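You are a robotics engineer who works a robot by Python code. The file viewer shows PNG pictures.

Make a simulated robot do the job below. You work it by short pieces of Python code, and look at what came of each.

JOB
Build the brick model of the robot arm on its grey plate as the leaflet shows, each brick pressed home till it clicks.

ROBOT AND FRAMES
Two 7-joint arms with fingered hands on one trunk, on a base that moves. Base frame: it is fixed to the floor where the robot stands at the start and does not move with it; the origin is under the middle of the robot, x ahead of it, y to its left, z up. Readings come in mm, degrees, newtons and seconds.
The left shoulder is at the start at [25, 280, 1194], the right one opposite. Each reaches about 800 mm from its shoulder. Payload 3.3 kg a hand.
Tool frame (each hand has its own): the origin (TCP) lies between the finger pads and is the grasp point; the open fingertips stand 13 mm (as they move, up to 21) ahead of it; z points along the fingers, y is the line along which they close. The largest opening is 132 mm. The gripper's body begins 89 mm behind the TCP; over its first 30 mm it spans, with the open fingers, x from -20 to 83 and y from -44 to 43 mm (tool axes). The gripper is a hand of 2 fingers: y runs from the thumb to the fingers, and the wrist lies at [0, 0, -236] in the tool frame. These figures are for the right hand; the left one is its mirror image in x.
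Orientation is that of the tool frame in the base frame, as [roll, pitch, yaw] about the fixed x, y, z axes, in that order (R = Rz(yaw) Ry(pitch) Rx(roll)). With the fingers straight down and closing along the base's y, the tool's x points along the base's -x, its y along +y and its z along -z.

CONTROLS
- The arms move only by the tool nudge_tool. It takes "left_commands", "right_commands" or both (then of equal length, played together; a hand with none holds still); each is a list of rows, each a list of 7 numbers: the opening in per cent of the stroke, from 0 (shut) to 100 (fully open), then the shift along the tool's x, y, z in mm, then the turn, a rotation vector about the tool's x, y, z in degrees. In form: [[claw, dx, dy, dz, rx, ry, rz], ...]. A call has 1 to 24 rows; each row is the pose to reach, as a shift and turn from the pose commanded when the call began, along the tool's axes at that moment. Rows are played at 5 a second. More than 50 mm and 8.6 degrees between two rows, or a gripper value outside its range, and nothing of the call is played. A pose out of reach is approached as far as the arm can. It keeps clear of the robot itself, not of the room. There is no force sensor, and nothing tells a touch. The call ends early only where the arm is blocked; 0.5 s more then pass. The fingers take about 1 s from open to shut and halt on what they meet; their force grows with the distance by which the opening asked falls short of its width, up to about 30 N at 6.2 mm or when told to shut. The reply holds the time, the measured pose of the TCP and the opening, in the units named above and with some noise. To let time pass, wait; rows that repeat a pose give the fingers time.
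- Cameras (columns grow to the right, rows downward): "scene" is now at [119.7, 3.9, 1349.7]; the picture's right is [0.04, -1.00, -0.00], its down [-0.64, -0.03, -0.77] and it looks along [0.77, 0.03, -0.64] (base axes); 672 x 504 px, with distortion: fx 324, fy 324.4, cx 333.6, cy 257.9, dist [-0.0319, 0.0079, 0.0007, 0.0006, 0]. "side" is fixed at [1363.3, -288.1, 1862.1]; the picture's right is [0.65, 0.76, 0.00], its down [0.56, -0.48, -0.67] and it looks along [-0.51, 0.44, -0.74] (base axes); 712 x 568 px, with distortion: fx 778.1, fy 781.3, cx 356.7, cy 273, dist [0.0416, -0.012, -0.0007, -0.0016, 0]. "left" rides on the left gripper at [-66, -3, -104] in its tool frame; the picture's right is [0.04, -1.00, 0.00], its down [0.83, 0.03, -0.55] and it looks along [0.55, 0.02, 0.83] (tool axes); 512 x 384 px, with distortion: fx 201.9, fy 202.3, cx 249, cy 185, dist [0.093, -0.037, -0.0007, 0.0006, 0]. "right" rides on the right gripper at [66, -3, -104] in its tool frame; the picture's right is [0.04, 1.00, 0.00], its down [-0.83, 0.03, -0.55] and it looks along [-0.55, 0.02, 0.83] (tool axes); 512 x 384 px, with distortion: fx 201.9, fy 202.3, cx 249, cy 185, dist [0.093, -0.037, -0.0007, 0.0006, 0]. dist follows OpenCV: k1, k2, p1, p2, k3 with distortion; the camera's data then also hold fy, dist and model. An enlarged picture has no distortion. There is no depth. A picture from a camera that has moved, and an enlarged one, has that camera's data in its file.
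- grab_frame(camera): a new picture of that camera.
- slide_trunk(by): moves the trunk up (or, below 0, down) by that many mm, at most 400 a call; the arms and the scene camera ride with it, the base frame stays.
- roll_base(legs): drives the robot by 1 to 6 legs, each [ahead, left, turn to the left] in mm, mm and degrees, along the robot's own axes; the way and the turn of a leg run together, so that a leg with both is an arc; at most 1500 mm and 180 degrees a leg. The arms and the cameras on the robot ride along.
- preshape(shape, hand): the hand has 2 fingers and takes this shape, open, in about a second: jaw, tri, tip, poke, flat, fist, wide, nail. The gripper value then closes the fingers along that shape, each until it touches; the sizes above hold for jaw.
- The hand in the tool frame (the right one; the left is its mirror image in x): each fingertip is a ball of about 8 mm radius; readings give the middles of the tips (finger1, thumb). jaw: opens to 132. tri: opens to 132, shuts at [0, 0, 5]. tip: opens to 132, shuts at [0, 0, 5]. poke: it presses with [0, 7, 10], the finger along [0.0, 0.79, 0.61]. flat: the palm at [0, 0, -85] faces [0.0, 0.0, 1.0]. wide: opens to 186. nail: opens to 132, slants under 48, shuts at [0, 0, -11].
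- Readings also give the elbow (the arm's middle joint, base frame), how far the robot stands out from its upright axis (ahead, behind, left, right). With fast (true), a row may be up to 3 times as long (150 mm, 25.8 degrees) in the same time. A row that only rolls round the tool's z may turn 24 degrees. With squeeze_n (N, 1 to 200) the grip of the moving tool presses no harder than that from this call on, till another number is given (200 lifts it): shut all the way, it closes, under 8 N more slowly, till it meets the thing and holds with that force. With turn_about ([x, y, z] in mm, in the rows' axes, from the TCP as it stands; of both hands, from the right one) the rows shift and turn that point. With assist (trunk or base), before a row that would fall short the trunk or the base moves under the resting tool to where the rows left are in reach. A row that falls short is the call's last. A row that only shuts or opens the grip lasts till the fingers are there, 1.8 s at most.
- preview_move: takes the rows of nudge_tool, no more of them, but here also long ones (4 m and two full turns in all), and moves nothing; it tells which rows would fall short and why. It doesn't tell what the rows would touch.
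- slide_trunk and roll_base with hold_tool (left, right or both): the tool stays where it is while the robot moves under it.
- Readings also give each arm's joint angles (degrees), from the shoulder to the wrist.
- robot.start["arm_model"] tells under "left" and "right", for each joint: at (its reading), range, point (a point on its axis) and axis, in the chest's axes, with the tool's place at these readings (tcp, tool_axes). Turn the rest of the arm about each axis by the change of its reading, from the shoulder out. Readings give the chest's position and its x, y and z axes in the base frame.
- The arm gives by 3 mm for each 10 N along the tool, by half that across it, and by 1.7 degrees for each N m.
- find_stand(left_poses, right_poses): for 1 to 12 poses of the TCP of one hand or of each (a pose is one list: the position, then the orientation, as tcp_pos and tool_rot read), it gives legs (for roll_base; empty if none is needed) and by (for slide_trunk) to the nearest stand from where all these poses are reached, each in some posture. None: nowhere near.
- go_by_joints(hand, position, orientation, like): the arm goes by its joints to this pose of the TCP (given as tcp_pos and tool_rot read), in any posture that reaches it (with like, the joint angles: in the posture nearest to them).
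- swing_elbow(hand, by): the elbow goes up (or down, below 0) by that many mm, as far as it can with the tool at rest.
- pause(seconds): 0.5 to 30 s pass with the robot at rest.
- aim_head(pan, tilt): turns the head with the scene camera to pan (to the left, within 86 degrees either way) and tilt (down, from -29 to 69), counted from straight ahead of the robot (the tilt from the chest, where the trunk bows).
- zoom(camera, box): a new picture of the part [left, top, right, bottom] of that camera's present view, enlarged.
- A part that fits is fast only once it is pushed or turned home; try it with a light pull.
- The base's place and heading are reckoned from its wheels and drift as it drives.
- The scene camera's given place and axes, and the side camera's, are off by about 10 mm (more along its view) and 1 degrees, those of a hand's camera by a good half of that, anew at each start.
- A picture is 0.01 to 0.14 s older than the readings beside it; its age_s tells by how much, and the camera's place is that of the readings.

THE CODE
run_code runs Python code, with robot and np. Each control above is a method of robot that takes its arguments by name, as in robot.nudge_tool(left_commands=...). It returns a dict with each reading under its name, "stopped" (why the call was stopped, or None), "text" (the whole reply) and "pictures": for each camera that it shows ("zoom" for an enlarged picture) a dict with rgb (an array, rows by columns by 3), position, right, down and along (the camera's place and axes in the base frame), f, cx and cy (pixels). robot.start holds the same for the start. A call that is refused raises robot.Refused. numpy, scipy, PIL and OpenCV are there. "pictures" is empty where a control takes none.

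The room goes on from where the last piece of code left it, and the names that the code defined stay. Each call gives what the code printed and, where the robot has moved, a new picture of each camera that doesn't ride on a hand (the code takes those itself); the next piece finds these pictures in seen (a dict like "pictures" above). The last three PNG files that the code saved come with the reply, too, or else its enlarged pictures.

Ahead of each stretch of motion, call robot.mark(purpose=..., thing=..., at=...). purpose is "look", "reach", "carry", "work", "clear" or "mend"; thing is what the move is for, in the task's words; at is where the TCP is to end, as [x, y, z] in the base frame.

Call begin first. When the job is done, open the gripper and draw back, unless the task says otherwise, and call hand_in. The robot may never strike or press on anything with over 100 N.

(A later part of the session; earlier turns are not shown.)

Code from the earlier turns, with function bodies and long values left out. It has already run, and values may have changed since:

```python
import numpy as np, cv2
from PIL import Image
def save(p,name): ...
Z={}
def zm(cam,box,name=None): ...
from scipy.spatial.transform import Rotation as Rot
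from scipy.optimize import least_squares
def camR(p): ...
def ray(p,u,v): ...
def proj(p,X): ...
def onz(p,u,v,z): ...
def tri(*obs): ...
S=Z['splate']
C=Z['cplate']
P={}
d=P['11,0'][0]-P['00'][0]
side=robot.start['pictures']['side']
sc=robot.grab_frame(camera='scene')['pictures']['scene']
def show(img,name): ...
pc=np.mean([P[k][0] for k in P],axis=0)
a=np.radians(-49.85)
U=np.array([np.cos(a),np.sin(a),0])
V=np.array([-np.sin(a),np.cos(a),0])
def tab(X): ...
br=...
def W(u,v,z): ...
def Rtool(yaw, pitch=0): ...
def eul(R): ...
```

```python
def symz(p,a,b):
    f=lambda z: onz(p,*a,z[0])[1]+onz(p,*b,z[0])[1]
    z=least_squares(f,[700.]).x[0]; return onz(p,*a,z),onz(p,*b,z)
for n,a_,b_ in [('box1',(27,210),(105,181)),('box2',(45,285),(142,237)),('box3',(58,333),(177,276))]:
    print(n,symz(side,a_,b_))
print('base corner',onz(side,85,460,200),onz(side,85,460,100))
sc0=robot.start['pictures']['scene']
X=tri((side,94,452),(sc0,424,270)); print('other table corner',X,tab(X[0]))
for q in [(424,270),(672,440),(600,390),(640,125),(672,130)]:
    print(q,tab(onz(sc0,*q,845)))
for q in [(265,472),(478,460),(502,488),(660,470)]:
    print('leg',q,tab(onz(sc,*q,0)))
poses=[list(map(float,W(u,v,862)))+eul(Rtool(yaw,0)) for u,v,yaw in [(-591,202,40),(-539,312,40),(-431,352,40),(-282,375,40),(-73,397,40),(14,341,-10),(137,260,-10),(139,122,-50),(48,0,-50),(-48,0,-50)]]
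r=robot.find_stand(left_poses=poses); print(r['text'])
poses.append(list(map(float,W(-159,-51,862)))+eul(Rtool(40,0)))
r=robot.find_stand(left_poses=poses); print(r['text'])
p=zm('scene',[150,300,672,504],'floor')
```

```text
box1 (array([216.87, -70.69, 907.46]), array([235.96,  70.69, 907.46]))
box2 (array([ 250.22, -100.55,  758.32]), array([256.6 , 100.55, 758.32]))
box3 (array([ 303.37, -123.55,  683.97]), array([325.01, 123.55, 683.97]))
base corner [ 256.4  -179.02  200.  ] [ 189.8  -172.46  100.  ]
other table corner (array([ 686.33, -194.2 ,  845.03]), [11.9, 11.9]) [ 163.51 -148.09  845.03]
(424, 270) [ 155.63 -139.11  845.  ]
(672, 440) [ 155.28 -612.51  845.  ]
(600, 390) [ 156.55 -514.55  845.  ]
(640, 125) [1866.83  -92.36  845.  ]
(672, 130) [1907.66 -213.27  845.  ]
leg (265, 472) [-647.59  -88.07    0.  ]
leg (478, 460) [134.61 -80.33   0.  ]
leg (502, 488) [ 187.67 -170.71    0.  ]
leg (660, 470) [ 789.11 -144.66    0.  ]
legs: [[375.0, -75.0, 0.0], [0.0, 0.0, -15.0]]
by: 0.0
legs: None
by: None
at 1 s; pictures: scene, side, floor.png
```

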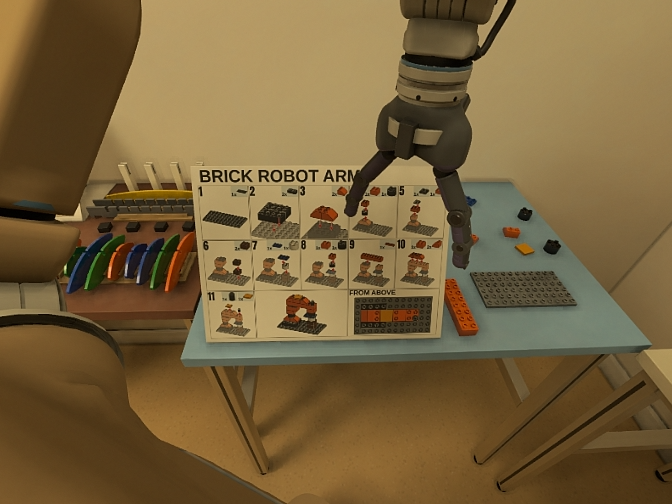

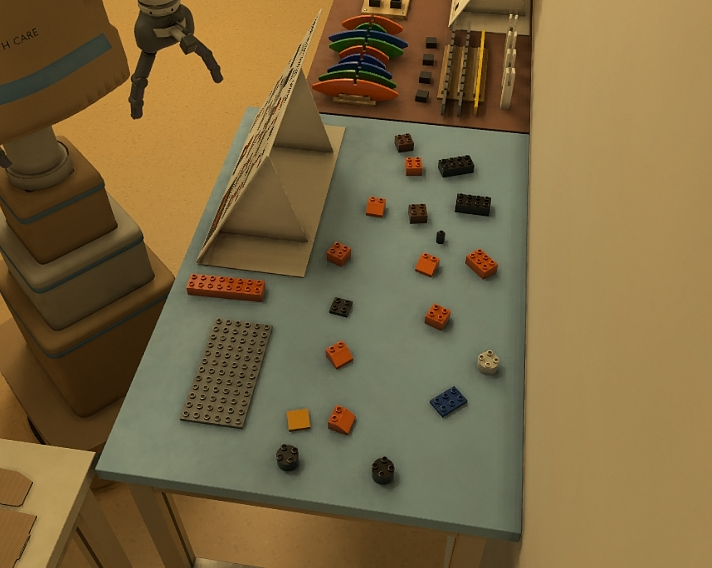

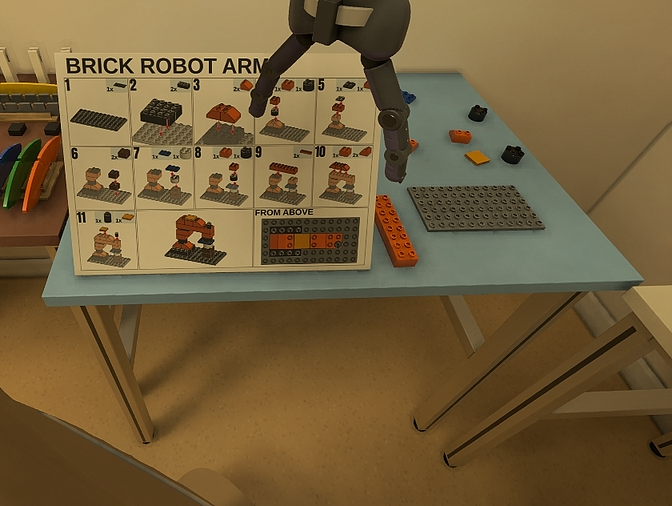

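```python
AM=robot.start['arm_model']
def rotm(ax,a):
    x,y,z=ax; c=np.cos(a); s=np.sin(a); C_=1-c
    return np.array([[c+x*x*C_,x*y*C_-z*s,x*z*C_+y*s],[y*x*C_+z*s,c+y*y*C_,y*z*C_-x*s],[z*x*C_-y*s,z*y*C_+x*s,c+z*z*C_]])
class Arm:
    def __init__(s,m):
        s.at=np.array(m['at']); s.rng=np.array(m['range']); s.pt=np.array(m['point']); s.ax=np.array(m['axis']); s.ax/=np.linalg.norm(s.ax,axis=1)[:,None]
        s.tcp=np.array(m['tcp']); M=np.array(m['tool_axes']).T; u,_,vt=np.linalg.svd(M); s.R=u@vt
    def fk(s,q):
        R=np.eye(3); t=np.zeros(3); pts=[]; axs=[]
        for i in range(7):
            pts.append(R@s.pt[i]+t); axs.append(R@s.ax[i])
            Ri=rotm(s.ax[i],np.radians(q[i]-s.at[i])); ti=s.pt[i]-Ri@s.pt[i]
            t=R@ti+t; R=R@Ri
        return R@s.tcp+t,R@s.R,np.array(pts),np.array(axs)
    def ik(s,p,R,q0,it=60,center=0.0):
        q=np.array(q0,float); lo=s.rng[:,0]+2; hi=s.rng[:,1]-2
        for k in range(it):
            pp,RR,pts,axs=s.fk(q)
            e=np.r_[p-pp,200*Rot.from_matrix(R@RR.T).as_rotvec()]
            if np.linalg.norm(e)<0.3 and (center==0 or k>25): break
            J=np.vstack([np.cross(axs,pp-pts).T,200*axs.T])
            w=np.ones(7)
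            for _ in range(3):
                Jw=J*w; Ji=Jw.T@np.linalg.inv(Jw@Jw.T+25*np.eye(6))
                dq=w*(Ji@e)
                if center and k<25:
                    x=(q-(lo+hi)/2)/((hi-lo)/2); g=-center*x**7; g[6]=0
                    dq=dq+w*((np.eye(7)-Ji@Jw)@g)
                dq=np.degrees(dq); bad=((q<=lo)&(dq<0))|((q>=hi)&(dq>0))
                if not (bad&(w>0)).any(): break
                w[bad]=0
            m=np.abs(dq).max()
            if m>15: dq*=15/m
            q=np.clip(q+dq,lo,hi)
        pp,RR,pts,axs=s.fk(q); e=np.r_[p-pp,200*Rot.from_matrix(R@RR.T).as_rotvec()]
        return q,np.linalg.norm(e),pts
LA=Arm(AM['left']); RA=Arm(AM['right'])
print(LA.fk(LA.at)[0],LA.fk(np.zeros(7)))
def chest(cu,cv,h,dz):
    c=W(cu,cv,0); Rz=Rot.from_euler('z',h,degrees=True).as_matrix()
    Rc=Rz@np.array(robot.start['chest axes']).T
    return c+Rz@np.array([11,0.4,0])+np.array([0,0,1193.3+dz]),Rc
import time
t=time.time()
tg={k:tab(onz(side,*v,865))[:2] for k,v in br.items()}
def trial(cu,cv,h,dz,u,v,z,yaw,pitch=0,arm=LA,q0=None):
    o,Rc=chest(cu,cv,h,dz)
    q,e,pts=arm.ik(Rc.T@(W(u,v,z)-o),Rc.T@Rtool(yaw,pitch).as_matrix(),arm.at if q0 is None else q0,center=0.3)
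    return q,e,np.array([tab(Rc@x+o) for x in pts])
for k,(u,v) in list(tg.items())+[('pL',(-48,0)),('pR',(48,0))]:
    q,e,pts=trial(-170,-317,-30,100,u,v,862,-30)
    print(k,round(e,1),q.round(0),'elbow',pts[3].round(0),'j5',pts[4].round(0))
print(time.time()-t)
```

```text
[365.9 158.8 -59.9] (array([  18.63,  280.37, -795.55]), array([[ 0.,  1.,  0.],
       [ 1., -0., -0.],
       [-0.,  0., -1.]]), array([[  15.7 ,  214.4 ,    0.8 ],
       [  15.71,  280.5 ,    0.78],
       [  16.04,  280.52,  -86.56],
       [  45.15,  280.52, -290.32],
       [  17.51,  280.42, -488.39],
       [  17.8 ,  280.41, -559.13],
       [  17.96,  280.41, -614.16]]), array([[ 0., -1.,  0.],
       [ 1.,  0.,  0.],
       [-0.,  0.,  1.],
       [-0., -1.,  0.],
       [ 1., -0.,  0.],
       [-0., -1.,  0.],
       [-0.,  0.,  1.]]))
brownA 538.2 [ 168.   49. -145.  142.  -82.   58. -118.] elbow [-245.  177. 1486.] j5 [ -90.   64. 1431.]
or22A 493.3 [ 168.   50. -145.  142.  -82.   52. -117.] elbow [-247.  179. 1484.] j5 [ -90.   66. 1430.]
blk24A 533.9 [ 168.   62. -145.  142.  -82.   50. -113.] elbow [-271.  210. 1435.] j5 [-106.   99. 1415.]
slopeA 26.8 [ -64.  113.  -62.  117.   35.   -9. -170.] elbow [-249.  248. 1320.] j5 [-370.  211. 1165.]
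brownB 0.0 [ -62.  112.  -66.  103.   40.   -1. -169.] elbow [-261.  247. 1321.] j5 [-391.  253. 1169.]
blk24B 476.5 [ 168.   49. -145.  142.  -82.   40. -115.] elbow [-246.  178. 1485.] j5 [ -90.   65. 1430.]
blk11 0.0 [ -31.  111.  -67.   99.   11.    9. -170.] elbow [-285.  239. 1356.] j5 [-333.  288. 1168.]
or22B 0.0 [  69.  108. -126.  137.  -38.  -32. -170.] elbow [-403.  199. 1305.] j5 [-273.  162. 1158.]
slopeB 0.0 [ -16.  110.  -58.  106.  -13.    3. -170.] elbow [-301.  235. 1361.] j5 [-264.  279. 1169.]
or23 0.0 [ -37.  107.  -44.   80.   -6.   23. -170.] elbow [-281.  243. 1334.] j5 [-277.  348. 1164.]
or28 23.9 [  82.   11. -145.  142.  -54.  -45.  -60.] elbow [  12.   87. 1223.] j5 [ -83.  -61. 1126.]
blkpl 0.0 [  67.   84. -103.  128.  -60.  -24. -143.] elbow [-292.  243. 1264.] j5 [-132.  178. 1163.]
or22C 10.2 [ 110.   84. -145.   93.  -54.   -1. -170.] elbow [-289.  245. 1287.] j5 [-139.  305. 1168.]
slopeC 0.0 [  77.   69. -105.  113.  -65.  -16. -138.] elbow [-211.  245. 1254.] j5 [ -42.  182. 1166.]
white 9.6 [  93.   60. -145.   57.  -42.   26. -170.] elbow [-175.  241. 1276.] j5 [ -64.  359. 1158.]
blue 0.0 [  88.   52. -127.   55.  -54.   20. -170.] elbow [-129.  225. 1264.] j5 [  18.  318. 1165.]
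yellow 0.0 [  84.   42. -109.   90.  -66.   -6. -132.] elbow [ -83.  200. 1253.] j5 [  85.  132. 1169.]
slopeD 0.0 [  83.   49. -108.   84.  -65.   -3. -145.] elbow [-112.  216. 1253.] j5 [  68.  191. 1169.]
roundA 0.0 [  84.   31. -110.   73.  -66.    1. -137.] elbow [ -39.  164. 1250.] j5 [ 138.  121. 1169.]
roundB 0.0 [  81.   25. -118.   27.  -65.   23. -170.] elbow [ -24.  143. 1230.] j5 [ 142.  232. 1163.]
pL 0.0 [  81.   38. -118.  132.  -69.  -28.  -90.] elbow [ -71.  188. 1237.] j5 [ -17.   11. 1161.]
pR 0.0 [  85.   30. -114.  111.  -66.  -15. -101.] elbow [ -36.  161. 1251.] j5 [  64.    9. 1167.]
0.8563675880432129
at 1 s; pictures: none, as the robot has not moved
```

```python
o,d=ray(side,38,168)
for z in (600,650,700,750,800,850,900): print(z,o+d*(z-o[2])/d[2])
ft=lambda rd,h:[np.array(rd[h+'_tcp_pos'])+Rot.from_euler('xyz',rd[h+'_tool_rot'],degrees=True).apply(t) for t in rd[h+'_fingertips']]
F=ft(robot.start,'left'); print(F, proj(side,F), proj(Z['lh2'],F), proj(Z['lh'],F))
p=zm('side',[0,120,190,272],'ped1')
p=zm('side',[0,260,250,500],'ped2')
print({a:b for a,b in Z['ped1'].items() if a!='rgb'})
```

```text
600 [-275.62   85.43  600.  ]
650 [-210.69   70.63  650.  ]
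700 [-145.76   55.83  700.  ]
750 [-80.83  41.04 750.  ]
800 [-15.9   26.24 800.  ]
850 [ 49.02  11.44 850.  ]
900 [113.95  -3.36 900.  ]
[array([ 377.2 ,  231.59, 1115.57]), array([ 377.1 ,   83.79, 1116.03])] [[205.26  85.6 ]
 [124.79 121.23]] [[488.   374.19]
 [134.26 531.94]] [[206.88 352.12]
 [532.79 491.18]]
{'position': array([1363.3, -288.1, 1862.1]), 'right': array([0.65, 0.76, 0.  ]), 'down': array([ 0.56, -0.48, -0.67]), 'along': array([-0.51,  0.44, -0.74]), 'f': 2946.8, 'cx': 1338.7, 'cy': 574.2, 'age_s': 0.101}
at 1 s; pictures: ped1.png, ped2.png
```

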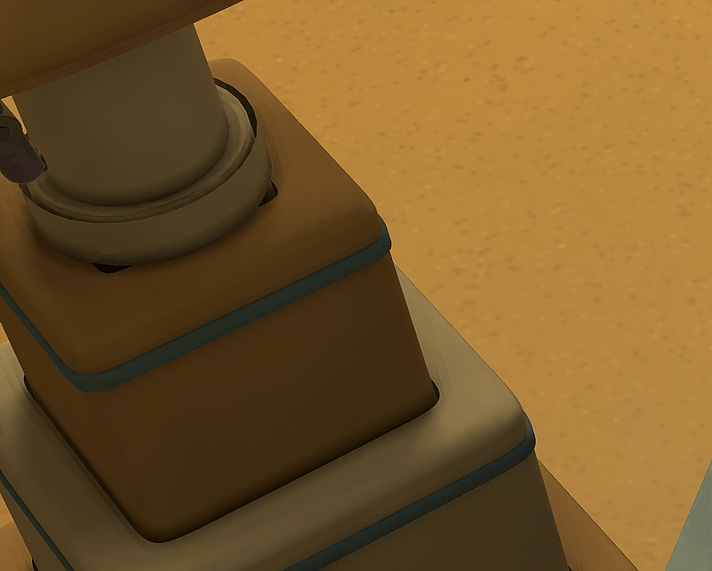

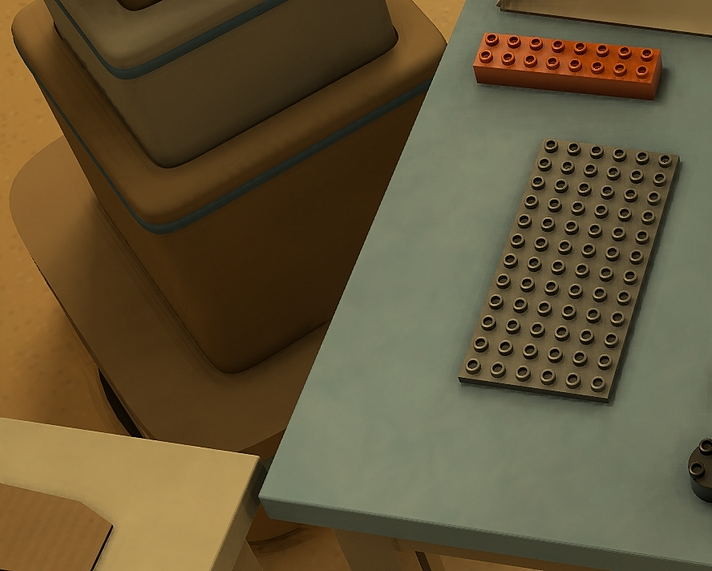

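```python
def adj(p,x):
    q=dict(p); R=camR(p); R2=R@Rot.from_rotvec(np.radians(x[3:6])).as_matrix()
    q['position']=np.array(p['position'])+R@x[:3]; q['right'],q['down'],q['along']=R2.T
    return q
studS={(0,0):(310,84),(0,5):(505,109),(11,0):(176,460),(11,5):(390,491)}
studC={(0,0):(146,312),(0,5):(69,165),(11,0):(587,306),(11,5):(476,159)}
pairs=[((268,155),(441,166)),((320,12),(191,166)),((197,260),(441,338))]
tabp=[((96,470),(649,345)),((246,108),(181,360)),((521,535),(512,182))]
FR=ft(robot.start,'right')
def res(x):
    xs,xc=x[:6],x[6:12]; px,py,pz,pa,pit,tz=x[12:18]; r=[]
    r+=list(xs/np.array([8,8,14,.8,.8,.8]))+list(xc/np.array([8,8,14,.8,.8,.8]))
    uu=np.array([np.cos(np.radians(pa)),np.sin(np.radians(pa)),0]); vv=np.array([-uu[1],uu[0],0])
    for k in studS:
        X=np.array([px,py,pz])+pit*((k[0]-5.5)*uu+(k[1]-2.5)*vv)
        r+=list((proj(adj(S,xs),X)[0]-studS[k])/1)+list((proj(adj(C,xc),X)[0]-studC[k])/1)
    r+=list((proj(adj(Z['lh2'],xs),F)-[(539,340),(187,496)]).ravel()/4)
    r+=list((proj(adj(Z['lh'],xc),F)-[(175,328),(470,465)]).ravel()/4)
    r+=list((proj(adj(sc0,xc),F+FR)-[(133,249),(259,256),(442,276),(577,281)]).ravel()/1.5)
    for s_,c_ in pairs:
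        r+=[tri((adj(side,xs),*s_),(adj(sc,xc),*c_))[1][0]/1.5]
    for s_,c_ in tabp:
        X=onz(adj(side,xs),*s_,tz); r+=list((proj(adj(sc,xc),X)[0]-c_)/1.2)
    r+=[(pz-tz-10.5)/1.5,(pit-16)/0.1]
    return np.array(r)
x0=np.r_[np.zeros(12),pc,-49.85,16,845]
sol=least_squares(res,x0,diff_step=None,x_scale=1.0,method='lm'); print(sol.x,sol.fun.round(1))
xs,xc=sol.x[:6],sol.x[6:12]
sideA=adj(side,xs)
pc=sol.x[12:15].copy(); a=np.radians(sol.x[15]); U=np.array([np.cos(a),np.sin(a),0]); V=np.array([-np.sin(a),np.cos(a),0]); TZ=sol.x[17]
for s_,c_ in pairs+tabp: print(tab(tri((sideA,*s_),(adj(sc,xc),*c_))[0]))
print('robot',tab([0,0,0]))
for n,a_,b_ in [('box1',(21,222),(104,183)),('box2',(42,287),(142,238))]:
    print(n,symz(sideA,a_,b_))
P1=adj(Z['ped1'],xs);P2=adj(Z['ped2'],xs)
print('box1 band',symz(P1,(88,385),(388,243)),'box1 foot',symz(P1,(155,542),(438,402)),'box2 foot',symz(P2,(168,167),(398,42)),'box3 band',symz(P2,(162,230),(450,72)))
```

```text
[ -5.85   5.84   0.12  -0.31  -0.55  -0.1    9.11   9.34 -20.06  -0.6    1.01  -1.28 698.87  -2.71 860.47 -49.44  15.96 848.82] [-0.7  0.7  0.  -0.4 -0.7 -0.1  1.1  1.2 -1.4 -0.7  1.3 -1.6 -0.   0.1 -0.5  0.8  0.2 -0.2  0.7 -0.9 -0.1  0.6 -0.1 -0.3 -0.3 -0.2 -0.4  0.3 -0.  -0.3 -0.
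 -0.  -0.9  0.4 -0.4 -0.1  0.4  0.3  0.4 -0.4  0.7 -0.3  0.3  0.6  3.7  1.2  1.7  1.9 -0.  -0.  -0.  -0.5  0.1  0.8 -0.4]
[-224.73   35.79 1108.59]
[-624.81   34.54 1110.7 ]
[-211.01 -117.11  858.75]
[ 187.89 -140.39  846.97]
[-663.36 -145.76  848.81]
[191.77 454.09 850.05]
robot [-456.48 -529.2     0.  ]
box1 (array([ 77.98, -90.11, 766.79]), array([ 79.55,  90.11, 766.79]))
box2 (array([ 128.5 , -113.97,  632.46]), array([137.21, 113.97, 632.46]))
box1 band (array([ 83.52, -87.25, 768.29]), array([ 85.86,  87.25, 768.29])) box1 foot (array([ 75.65, -87.87, 639.26]), array([ 79.54,  87.87, 639.26])) box2 foot (array([ 114.62, -121.77,  479.29]), array([118.06, 121.77, 479.29])) box3 band (array([ 140.5 , -154.08,  435.68]), array([147.91, 154.08, 435.68]))
at 1 s; pictures: none, as the robot has not moved
```

```python
tg={k:tab(onz(sideA,*v,868))[:2] for k,v in br.items()}
for k in tg: print(k,tg[k].round(0),end='; ')
print()
LF=Arm(AM['left']); LF.rng=LF.rng.copy(); LF.rng[6]=[-720,720]
def best(cu,cv,h,dz,u,v,z,yaw,pitch=0,arm=LF):
    o,Rc=chest(cu,cv,h,dz); p=Rc.T@(W(u,v,z)-o); R=Rc.T@Rtool(yaw,pitch).as_matrix()
    az=np.degrees(np.arctan2(p[1]-280,p[0]-16))
    out=None
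    for q0 in ([95,np.clip(az+30,-15,140),-120,80,-60,0,-120],[120,np.clip(az+10,-15,140),-120,80,-60,30,-120],[60,np.clip(az+30,-15,140),-100,100,-50,-20,-120]):
        q,e,pts=arm.ik(p,R,q0,center=0.3)
        m=np.min(np.minimum(q-arm.rng[:,0],arm.rng[:,1]-q)[:6])
        sc_=m-e*5
        if out is None or sc_>out[0]: out=(sc_,q,e,m,np.array([tab(Rc@x+o) for x in pts]))
        if e<1 and m>8: break
    return out[1:]
T=[(k,*tg[k],862) for k in tg]+[('pL',-48,0,868),('pLhi',-48,0,1000),('pR',48,0,868),('pRhi',60,0,1020)]
for st in [(-130,-310,-15,80),(-170,-312,-20,80),(-150,-312,-10,80),(-100,-312,-5,80)]:
    print(st)
    for k,u,v,z in T:
        q,e,m,pts=best(*st,u,v,z,-50)
        print('  %-7s e%.0f m%.0f'%(k,e,m),q.round(0),'elb',pts[3].round(0),'sh',pts[1].round(0))
```

```text
-125.] elb [ -61.  144. 1259.] sh [-267.  -63. 1274.]
  pRhi    e0 m20 [ 119.   16. -114.  116.  -64.   17. -116.] elb [ -84.  129. 1397.] sh [-267.  -63. 1274.]
(-170, -312, -20, 80)
  brownA  e0 m16 [  71.  131. -129.   89.  -35.   14. -250.] elb [-548.   67. 1317.] sh [-285.  -54. 1274.]
  or22A   e0 m25 [  58.  122. -122.   98.  -28.   10. -234.] elb [-516.  114. 1335.] sh [-285.  -54. 1274.]
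  blk24A  e0 m28 [  52.  109. -119.   75.  -25.   26. -232.] elb [-481.  160. 1310.] sh [-285.  -54. 1274.]
  slopeA  e0 m19 [  55.  118. -111.  125.  -35.  -13. -213.] elb [-502.  134. 1331.] sh [-285.  -54. 1274.]
  brownB  e0 m35 [  58.  112. -104.  108.  -43.   -1. -216.] elb [-486.  155. 1313.] sh [-285.  -54. 1274.]
  blk24B  e0 m38 [  55.  102. -100.   75.  -46.   17. -230.] elb [-453.  185. 1289.] sh [-285.  -54. 1274.]
  blk11   e0 m30 [  63.  101.  -98.   98.  -54.    1. -213.] elb [-452.  186. 1284.] sh [-285.  -54. 1274.]
  or22B   e0 m6 [  49.   95.  -89.  138.  -57.  -28. -175.] elb [-425.  203. 1270.] sh [-285.  -54. 1274.]
  slopeB  e0 m23 [  69.   93.  -97.  102.  -61.   -5. -202.] elb [-421.  205. 1266.] sh [-285.  -54. 1274.]
  or23    e0 m20 [  74.   85.  -99.   71.  -64.    7. -222.] elb [-382.  221. 1253.] sh [-285.  -54. 1274.]
  or28    e19 m2 [  95.    5. -145.  142.  -46.  -34.  -90.] elb [ -34.   96. 1269.] sh [-285.  -54. 1274.]
  blkpl   e0 m15 [  81.   70. -107.  124.  -69.  -18. -159.] elb [-308.  236. 1242.] sh [-285.  -54. 1274.]
  or22C   e0 m17 [  82.   72. -104.   85.  -67.   -1. -197.] elb [-320.  235. 1248.] sh [-285.  -54. 1274.]
  slopeC  e0 m16 [  87.   53. -110.  106.  -68.   -9. -158.] elb [-224.  231. 1247.] sh [-285.  -54. 1274.]
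  white   e0 m21 [  82.   39. -126.   24.  -62.   34. -214.] elb [-161.  205. 1218.] sh [-285.  -54. 1274.]
  blue    e0 m19 [  83.   29. -123.   26.  -65.   29. -204.] elb [-115.  178. 1220.] sh [-285.  -54. 1274.]
  yellow  e0 m17 [  88.   27. -112.   80.  -67.    1. -156.] elb [-102.  173. 1247.] sh [-285.  -54. 1274.]
  slopeD  e0 m17 [  87.   32. -111.   72.  -67.    4. -169.] elb [-124.  189. 1245.] sh [-285.  -54. 1274.]
  roundA  e0 m17 [  87.   14. -113.   57.  -67.    9. -164.] elb [ -57.  126. 1239.] sh [-285.  -54. 1274.]
  roundB  e14 m2 [  89.   12. -145.   35.  -45.   40. -168.] elb [ -58.  127. 1236.] sh [-285.  -54. 1274.]
  pL      e0 m17 [  90.   27. -118.  127.  -67.  -18. -114.] elb [-104.  175. 1253.] sh [-285.  -54. 1274.]
  pLhi    e0 m4 [ 118.   29. -114.  140.  -65.    7. -102.] elb [-129.  167. 1385.] sh [-285.  -54. 1274.]
  pR      e0 m18 [  91.   17. -115.  103.  -66.   -6. -126.] elb [ -67.  140. 1258.] sh [-285.  -54. 1274.]
  pRhi    e0 m19 [ 119.   17. -115.  111.  -65.   18. -117.] elb [ -88.  126. 1393.] sh [-285.  -54. 1274.]
(-150, -312, -10, 80)
  brownA  e0 m30 [  52.  115. -117.   90.  -27.   16. -240.] elb [-549.   78. 1329.] sh [-308.  -78. 1274.]
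  or22A   e0 m35 [  54.  112. -106.   95.  -38.    9. -234.] elb [-540.   95. 1318.] sh [-308.  -78. 1274.]
  blk24A  e0 m38 [  53.   99.  -99.   67.  -46.   22. -243.] elb [-506.  137. 1281.] sh [-308.  -78. 1274.]
  slopeA  e0 m23 [  60.  107. -101.  121.  -50.  -12. -211.] elb [-530.  111. 1299.] sh [-308.  -78. 1274.]
  brownB  e0 m27 [  65.   99.  -97.  102.  -57.   -3. -218.] elb [-507.  136. 1279.] sh [-308.  -78. 1274.]
  blk24B  e0 m22 [  69.   87.  -99.   64.  -62.   12. -240.] elb [-463.  169. 1254.] sh [-308.  -78. 1274.]
  blk11   e0 m20 [  74.   87.  -99.   90.  -64.   -1. -217.] elb [-460.  171. 1257.] sh [-308.  -78. 1274.]
  or22B   e0 m11 [  70.   83. -101.  133.  -67.  -23. -174.] elb [-444.  179. 1245.] sh [-308.  -78. 1274.]
  slopeB  e0 m18 [  80.   78. -102.   94.  -66.   -4. -205.] elb [-422.  190. 1250.] sh [-308.  -78. 1274.]
  or23    e0 m18 [  81.   67. -106.   58.  -66.   10. -227.] elb [-368.  206. 1242.] sh [-308.  -78. 1274.]
  or28    e6 m2 [  99.    2. -145.  142.  -44.  -33.  -99.] elb [ -79.  103. 1288.] sh [-308.  -78. 1274.]
  blkpl   e0 m16 [  86.   57. -110.  116.  -68.  -14. -163.] elb [-316.  213. 1245.] sh [-308.  -78. 1274.]
  or22C   e0 m17 [  85.   56. -108.   74.  -67.    3. -201.] elb [-310.  213. 1245.] sh [-308.  -78. 1274.]
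  slopeC  e0 m17 [  88.   40. -111.   97.  -67.   -5. -164.] elb [-231.  203. 1249.] sh [-308.  -78. 1274.]
  white   e15 m2 [  82.   23. -145.   18.  -48.   50. -200.] elb [-166.  169. 1205.] sh [-308.  -78. 1274.]
  blue    e15 m2 [  84.   14. -145.   21.  -49.   47. -189.] elb [-125.  142. 1212.] sh [-308.  -78. 1274.]
  yellow  e0 m17 [  88.   13. -113.   66.  -67.    6. -165.] elb [-111.  136. 1244.] sh [-308.  -78. 1274.]
  slopeD  e0 m17 [  87.   16. -113.   56.  -67.    9. -178.] elb [-124.  147. 1239.] sh [-308.  -78. 1274.]
  roundA  e0 m16 [  85.   -5. -119.   33.  -68.   19. -176.] elb [ -56.   64. 1227.] sh [-308.  -78. 1274.]
  roundB  e47 m2 [  80.   -4. -145.    9.  -51.   52. -178.] elb [ -68.   69. 1193.] sh [-308.  -78. 1274.]
  pL      e0 m18 [  91.   20. -117.  120.  -66.  -14. -122.] elb [-137.  159. 1257.] sh [-308.  -78. 1274.]
  pLhi    e0 m11 [ 117.   21. -113.  133.  -65.    9. -111.] elb [-161.  148. 1386.] sh [-308.  -78. 1274.]
  pR      e0 m18 [  91.    8. -114.   94.  -66.   -3. -134.] elb [ -91.  117. 1258.] sh [-308.  -78. 1274.]
  pRhi    e0 m20 [ 118.    7. -114.  103.  -64.   21. -125.] elb [-109.  100. 1393.] sh [-308.  -78. 1274.]
(-100, -312, -5, 80)
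  brownA  e0 m35 [  48.  109. -112.   80.  -28.   22. -244.] elb [-519.   68. 1316.] sh [-278.  -93. 1274.]
  or22A   e0 m40 [  54.  107. -102.   86.  -42.   14. -241.] elb [-514.   78. 1304.] sh [-278.  -93. 1274.]
  blk24A  e0 m30 [  55.   90.  -97.   50.  -54.   27. -256.] elb [-467.  130. 1254.] sh [-278.  -93. 1274.]
  slopeA  e0 m28 [  61.  106. -100.  116.  -51.   -8. -219.] elb [-513.   79. 1296.] sh [-278.  -93. 1274.]
  brownB  e0 m25 [  67.   96.  -97.   95.  -59.   -0. -226.] elb [-486.  112. 1272.] sh [-278.  -93. 1274.]
  blk24B  e0 m20 [  73.   80. -102.   50.  -64.   16. -250.] elb [-422.  160. 1243.] sh [-278.  -93. 1274.]
  blk11   e0 m19 [  76.   84. -100.   84.  -65.    1. -225.] elb [-439.  151. 1253.] sh [-278.  -93. 1274.]
  or22B   e0 m13 [  69.   86. -100.  131.  -66.  -22. -185.] elb [-449.  144. 1251.] sh [-278.  -93. 1274.]
  slopeB  e0 m18 [  80.   77. -103.   90.  -66.   -2. -212.] elb [-407.  168. 1250.] sh [-278.  -93. 1274.]
  or23    e0 m18 [  82.   62. -107.   50.  -66.   13. -234.] elb [-339.  191. 1238.] sh [-278.  -93. 1274.]
  or28    e19 m2 [  95.    8. -145.  142.  -46.  -34. -108.] elb [ -87.  129. 1269.] sh [-278.  -93. 1274.]
  blkpl   e0 m16 [  85.   59. -110.  117.  -68.  -14. -170.] elb [-322.  195. 1245.] sh [-278.  -93. 1274.]
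  or22C   e0 m17 [  85.   55. -108.   72.  -67.    4. -207.] elb [-300.  198. 1245.] sh [-278.  -93. 1274.]
  slopeC  e0 m17 [  88.   42. -112.  100.  -67.   -7. -168.] elb [-233.  195. 1249.] sh [-278.  -93. 1274.]
  white   e18 m2 [  83.   23. -145.   22.  -47.   48. -202.] elb [-156.  166. 1212.] sh [-278.  -93. 1274.]
  blue    e13 m2 [  85.   13. -145.   25.  -48.   45. -192.] elb [-112.  142. 1219.] sh [-278.  -93. 1274.]
  yellow  e0 m18 [  88.   15. -113.   75.  -66.    3. -164.] elb [-108.  144. 1247.] sh [-278.  -93. 1274.]
  slopeD  e0 m17 [  87.   18. -112.   64.  -67.    7. -177.] elb [-123.  154. 1243.] sh [-278.  -93. 1274.]
  roundA  e0 m16 [  86.    1. -114.   51.  -68.   11. -172.] elb [ -57.   96. 1236.] sh [-278.  -93. 1274.]
  roundB  e34 m2 [  80.   -6. -145.   10.  -54.   51. -183.] elb [ -46.   68. 1194.] sh [-278.  -93. 1274.]
  pL      e0 m17 [  90.   21. -118.  126.  -67.  -17. -124.] elb [-134.  161. 1254.] sh [-278.  -93. 1274.]
  pLhi    e0 m5 [ 118.   23. -113.  139.  -64.    7. -112.] elb [-158.  148. 1389.] sh [-278.  -93. 1274.]
  pR      e0 m18 [  91.    9. -115.  102.  -66.   -6. -133.] elb [ -83.  125. 1259.] sh [-278.  -93. 1274.]
  pRhi    e0 m20 [ 119.    9. -113.  111.  -64.   19. -124.] elb [-102.  106. 1398.] sh [-278.  -93. 1274.]
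at 1 s; pictures: none, as the robot has not moved
```

```python
def crop(name,box,s=3):
    im=Z[name]['rgb'][box[1]:box[3],box[0]:box[2]]
    im=cv2.resize(im,None,fx=s,fy=s,interpolation=cv2.INTER_CUBIC)
    return np.clip((im/255.)**0.7*300,0,255).astype(np.uint8)
show(crop('lfin',[160,110,510,410]),'a.png')
show(np.hstack([crop('l45',[365,170,595,410]),crop('l67',[60,170,345,410])]),'b.png')
show(np.hstack([crop('l67',[355,165,635,405]),crop('l89',[60,165,320,405])]),'c.png')
for st in [(-140,-312,-20,70)]:
    print(st,W(st[0],st[1],0))
    for k,u,v,z in T:
        q,e,m,pts=best(*st,u,v,z,-50)
        print('  %-7s e%.0f m%.0f'%(k,e,m),q.round(0),'elb',pts[3].round(0),'sh',pts[1].round(0))
sc0A=adj(sc0,xc)
for q in [(424,270),(600,390),(622,238),(672,255)]: print(q,tab(onz(sc0A,*q,849)))
```

```text
(-140, -312, -20, 70) [370.8  -99.22   0.  ]
  brownA  e0 m14 [  73.  133. -129.   82.  -39.   18. -256.] elb [-522.   58. 1303.] sh [-255.  -54. 1264.]
  or22A   e0 m22 [  60.  125. -123.   93.  -30.   14. -239.] elb [-495.  101. 1326.] sh [-255.  -54. 1264.]
  blk24A  e0 m23 [  56.  111. -124.   69.  -26.   31. -236.] elb [-458.  154. 1297.] sh [-255.  -54. 1264.]
  slopeA  e0 m21 [  55.  123. -113.  123.  -33.   -9. -219.] elb [-483.  114. 1336.] sh [-255.  -54. 1264.]
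  brownB  e0 m31 [  57.  116. -105.  107.  -42.    2. -220.] elb [-467.  141. 1316.] sh [-255.  -54. 1264.]
  blk24B  e0 m40 [  53.  104. -101.   73.  -44.   21. -233.] elb [-430.  179. 1287.] sh [-255.  -54. 1264.]
  blk11   e0 m31 [  61.  106.  -97.   98.  -53.    3. -217.] elb [-437.  173. 1287.] sh [-255.  -54. 1264.]
  or22B   e0 m4 [  44.  103.  -90.  140.  -49.  -27. -182.] elb [-419.  187. 1290.] sh [-255.  -54. 1264.]
  slopeB  e0 m24 [  67.   99.  -95.  104.  -60.   -3. -206.] elb [-412.  192. 1268.] sh [-255.  -54. 1264.]
  or23    e0 m20 [  72.   89.  -97.   72.  -64.    8. -225.] elb [-373.  213. 1250.] sh [-255.  -54. 1264.]
  or28    e40 m2 [  93.    7. -145.  142.  -47.  -32.  -91.] elb [  -9.  104. 1249.] sh [-255.  -54. 1264.]
  blkpl   e0 m14 [  80.   77. -105.  129.  -70.  -18. -161.] elb [-312.  231. 1238.] sh [-255.  -54. 1264.]
  or22C   e0 m16 [  82.   78. -103.   90.  -68.   -2. -199.] elb [-320.  230. 1244.] sh [-255.  -54. 1264.]
  slopeC  e0 m15 [  88.   59. -111.  113.  -69.  -11. -158.] elb [-223.  236. 1243.] sh [-255.  -54. 1264.]
  white   e0 m16 [  84.   50. -113.   37.  -68.   19. -218.] elb [-176.  225. 1225.] sh [-255.  -54. 1264.]
  blue    e0 m16 [  86.   41. -112.   44.  -68.   15. -203.] elb [-135.  211. 1230.] sh [-255.  -54. 1264.]
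  yellow  e0 m17 [  90.   33. -113.   90.  -67.   -1. -152.] elb [ -96.  191. 1248.] sh [-255.  -54. 1264.]
  slopeD  e0 m17 [  90.   39. -112.   83.  -67.    1. -165.] elb [-123.  206. 1245.] sh [-255.  -54. 1264.]
  roundA  e0 m17 [  90.   22. -113.   72.  -67.    5. -158.] elb [ -52.  156. 1243.] sh [-255.  -54. 1264.]
  roundB  e0 m17 [  86.   14. -130.   26.  -63.   33. -188.] elb [ -30.  127. 1216.] sh [-255.  -54. 1264.]
  pL      e0 m9 [  91.   29. -119.  135.  -68.  -20. -109.] elb [ -83.  182. 1249.] sh [-255.  -54. 1264.]
  pLhi    e14 m2 [ 142.   15. -145.  142.  -32.   11. -103.] elb [-108.   95. 1468.] sh [-255.  -54. 1264.]
  pR      e0 m18 [  93.   21. -116.  112.  -66.   -8. -121.] elb [ -49.  153. 1258.] sh [-255.  -54. 1264.]
  pRhi    e0 m19 [ 121.   21. -114.  120.  -65.   18. -113.] elb [ -77.  138. 1394.] sh [-255.  -54. 1264.]
(424, 270) [ 133.39 -158.82  849.  ]
(600, 390) [ 141.96 -537.18  849.  ]
(622, 238) [ 687.46 -404.19  849.  ]
(672, 255) [ 713.48 -513.47  849.  ]
at 1 s; pictures: a.png, b.png, c.png
```

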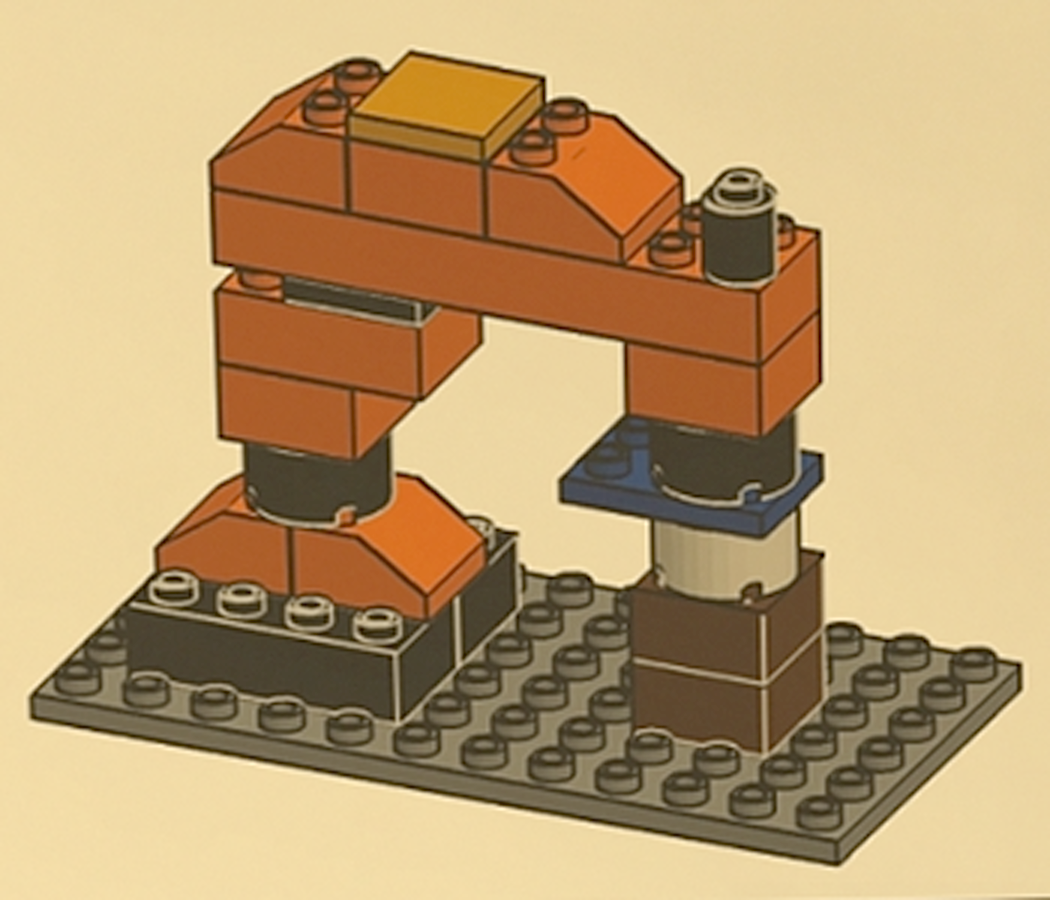

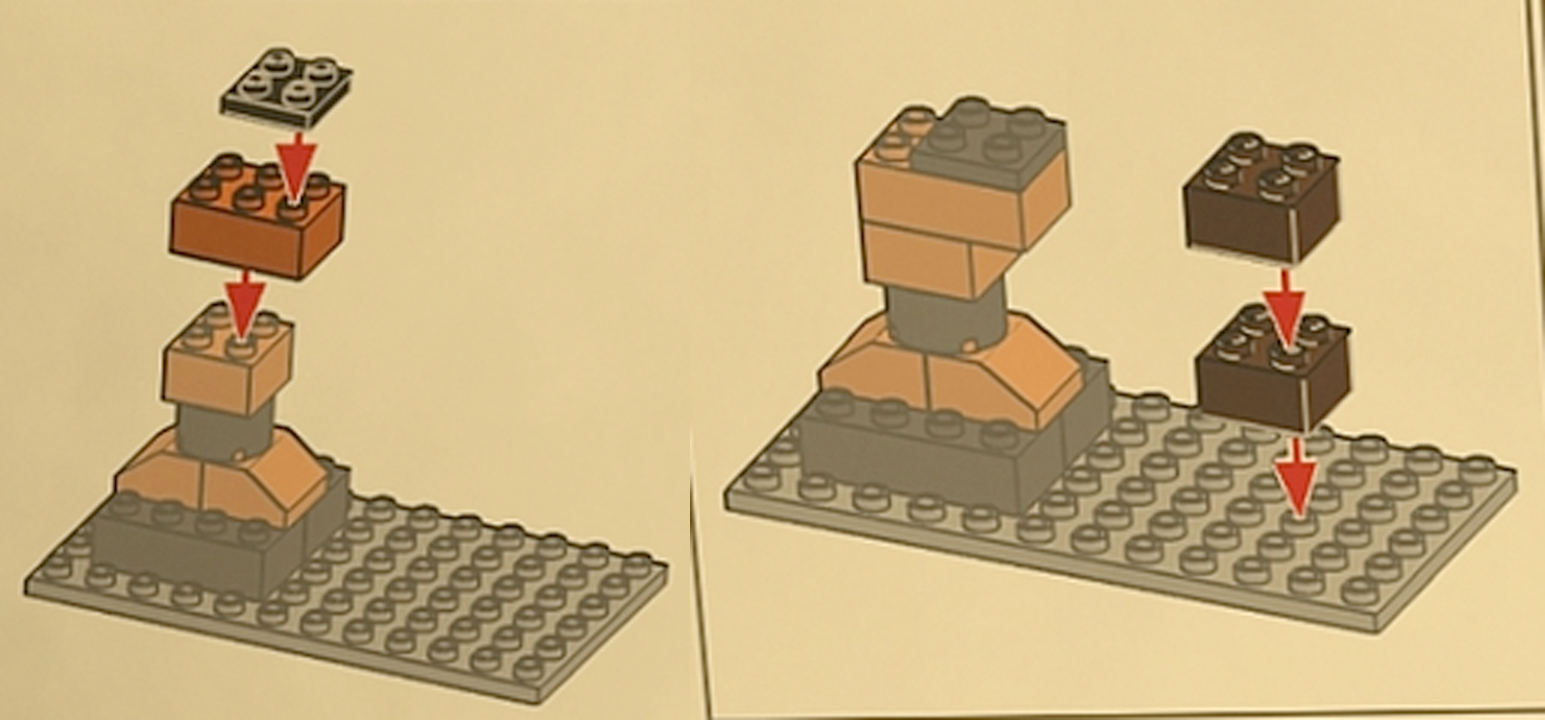

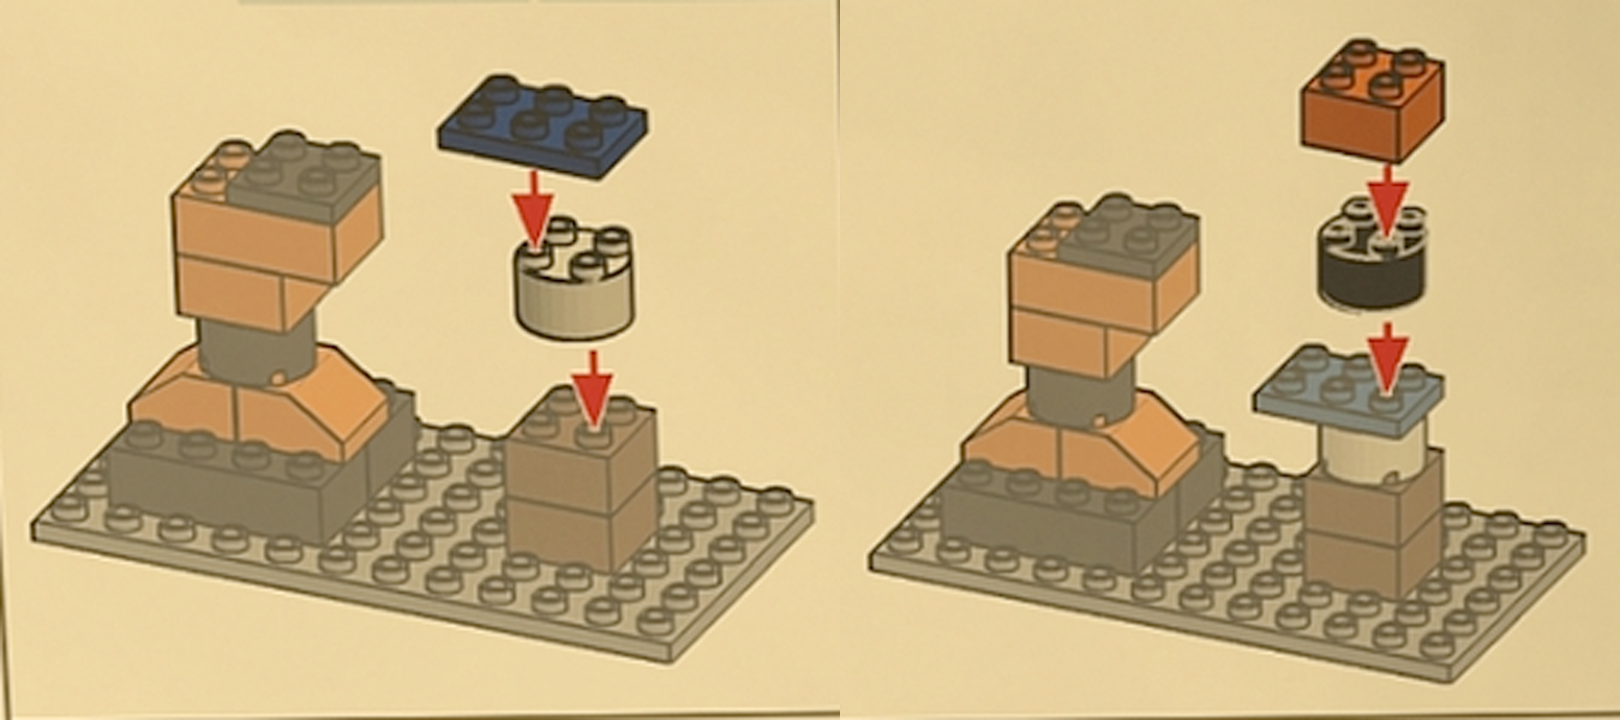

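```python
robot.mark(purpose="reach",thing="black 2x4 brick",at=[761.0,-66.0,1181.0])
r=robot.slide_trunk(by=60); print(r['stopped'],r['left_tcp_pos'],r['chest position'])
r=robot.roll_base(legs=[[0,0,-21],[357,53,0]]); print(r['text'])
last=r
```

```text
None [378.6, 157.3, 1180.2] [7.0, 0.2, 1252.7]
clock: 6.9
left_tcp_pos: [763.6, -67.3, 1180.0]
left_tool_rot: [-179.9, -0.3, 158.8]
left_grip_width: 131.9
left_shape: jaw
left_fingertips: [[0.4, 73.3, 5.0], [0.5, -74.5, 4.8]]
left_joint angles: [138.5, 12.2, -110.3, 89.0, -83.9, 46.3, -109.3]
left_elbow: [675.4, 132.9, 1464.8]
right_tcp_pos: [620.5, -389.6, 1181.5]
right_tool_rot: [-180.0, -0.2, 158.7]
right_grip_width: 131.7
right_shape: jaw
right_fingertips: [[0.4, 73.5, 5.2], [0.2, -73.8, 4.8]]
right_joint angles: [140.7, 20.0, -110.0, 98.1, -83.8, 45.6, 72.0]
right_elbow: [423.7, -484.4, 1460.7]
trunk travel left (down, up): [-535.0, 226.0]
robot x, y, heading: [355.7, -77.5, -21.4]
stands out: [470.0, 301.0, 382.0, 420.0]
chest position: [362.1, -81.6, 1252.8]
chest axes: [[0.9323, -0.3613, -0.0186], [0.3613, 0.9324, 0.0], [0.0174, -0.0067, 0.9998]]
head pan, tilt: [38.1, 42.0]
at 7 s; pictures: scene, side
```

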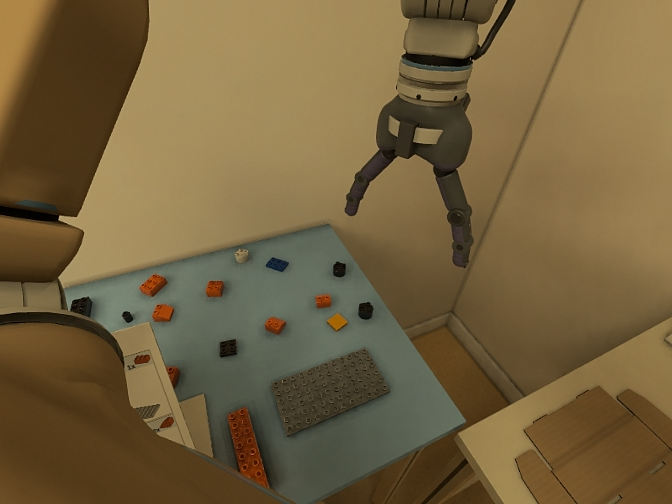

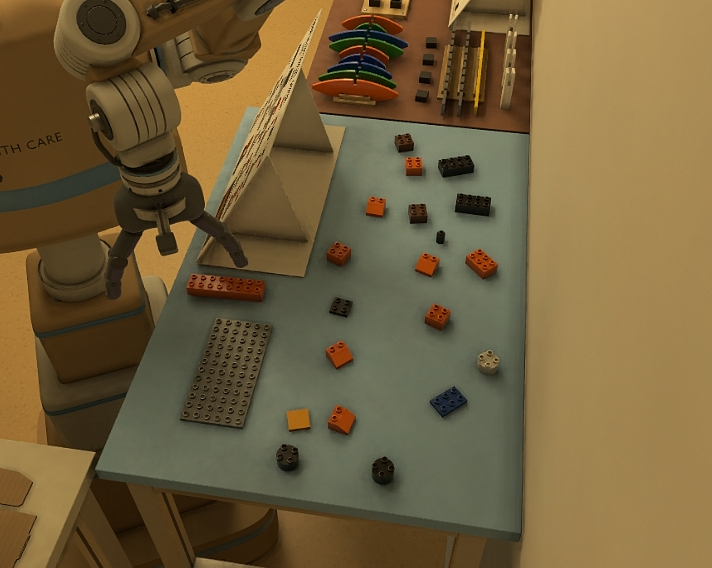

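```python
g=robot.grab_frame(camera='left'); L0=g['pictures']['left']; print(g.keys()); print({a:b for a,b in L0.items() if a!='rgb'})
show(L0['rgb'],'a.png')
corn=[W(u,v,857) for u in (-96,96) for v in (-48,48)]
print(proj(L0,corn))
def boxfor(p,X,m=6):
    uv=proj(p,X); h,w=p['rgb'].shape[:2]
    return [int(max(0,uv[:,0].min()-m)),int(max(0,uv[:,1].min()-m)),int(min(w,uv[:,0].max()+m)),int(min(h,uv[:,1].max()+m))]
p=zm('left',boxfor(L0,corn,12),'h0'); print({a:b for a,b in p.items() if a!='rgb'},p['rgb'].shape)
sc1=seen['scene']
p=zm('scene',boxfor(sc1,corn,12),'c1')
```

```text
dict_keys(['stopped', 'text', 'taken', 'pictures'])
{'position': array([ 826.8,  -93.2, 1284. ]), 'right': array([-0.4 , -0.92, -0.  ]), 'down': array([-0.76,  0.33,  0.56]), 'along': array([-0.51,  0.22, -0.83]), 'f': 201.9, 'cx': 249.0, 'cy': 185.0, 'fy': 202.3, 'dist': array([ 0.09, -0.04, -0.  ,  0.  ,  0.  ]), 'model': 'radial', 'age_s': 0.104}
[[236.6  176.51]
 [199.1  161.12]
 [276.11 101.24]
 [231.08  76.44]]
{'position': array([ 826.8,  -93.2, 1284. ]), 'right': array([-0.4 , -0.92, -0.  ]), 'down': array([-0.76,  0.33,  0.56]), 'along': array([-0.51,  0.22, -0.83]), 'f': 644.2, 'cx': 292.0, 'cy': 374.5, 'age_s': 0.104} (384, 512, 3)
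at 7 s; pictures: a.png, h0.png, c1.png
```

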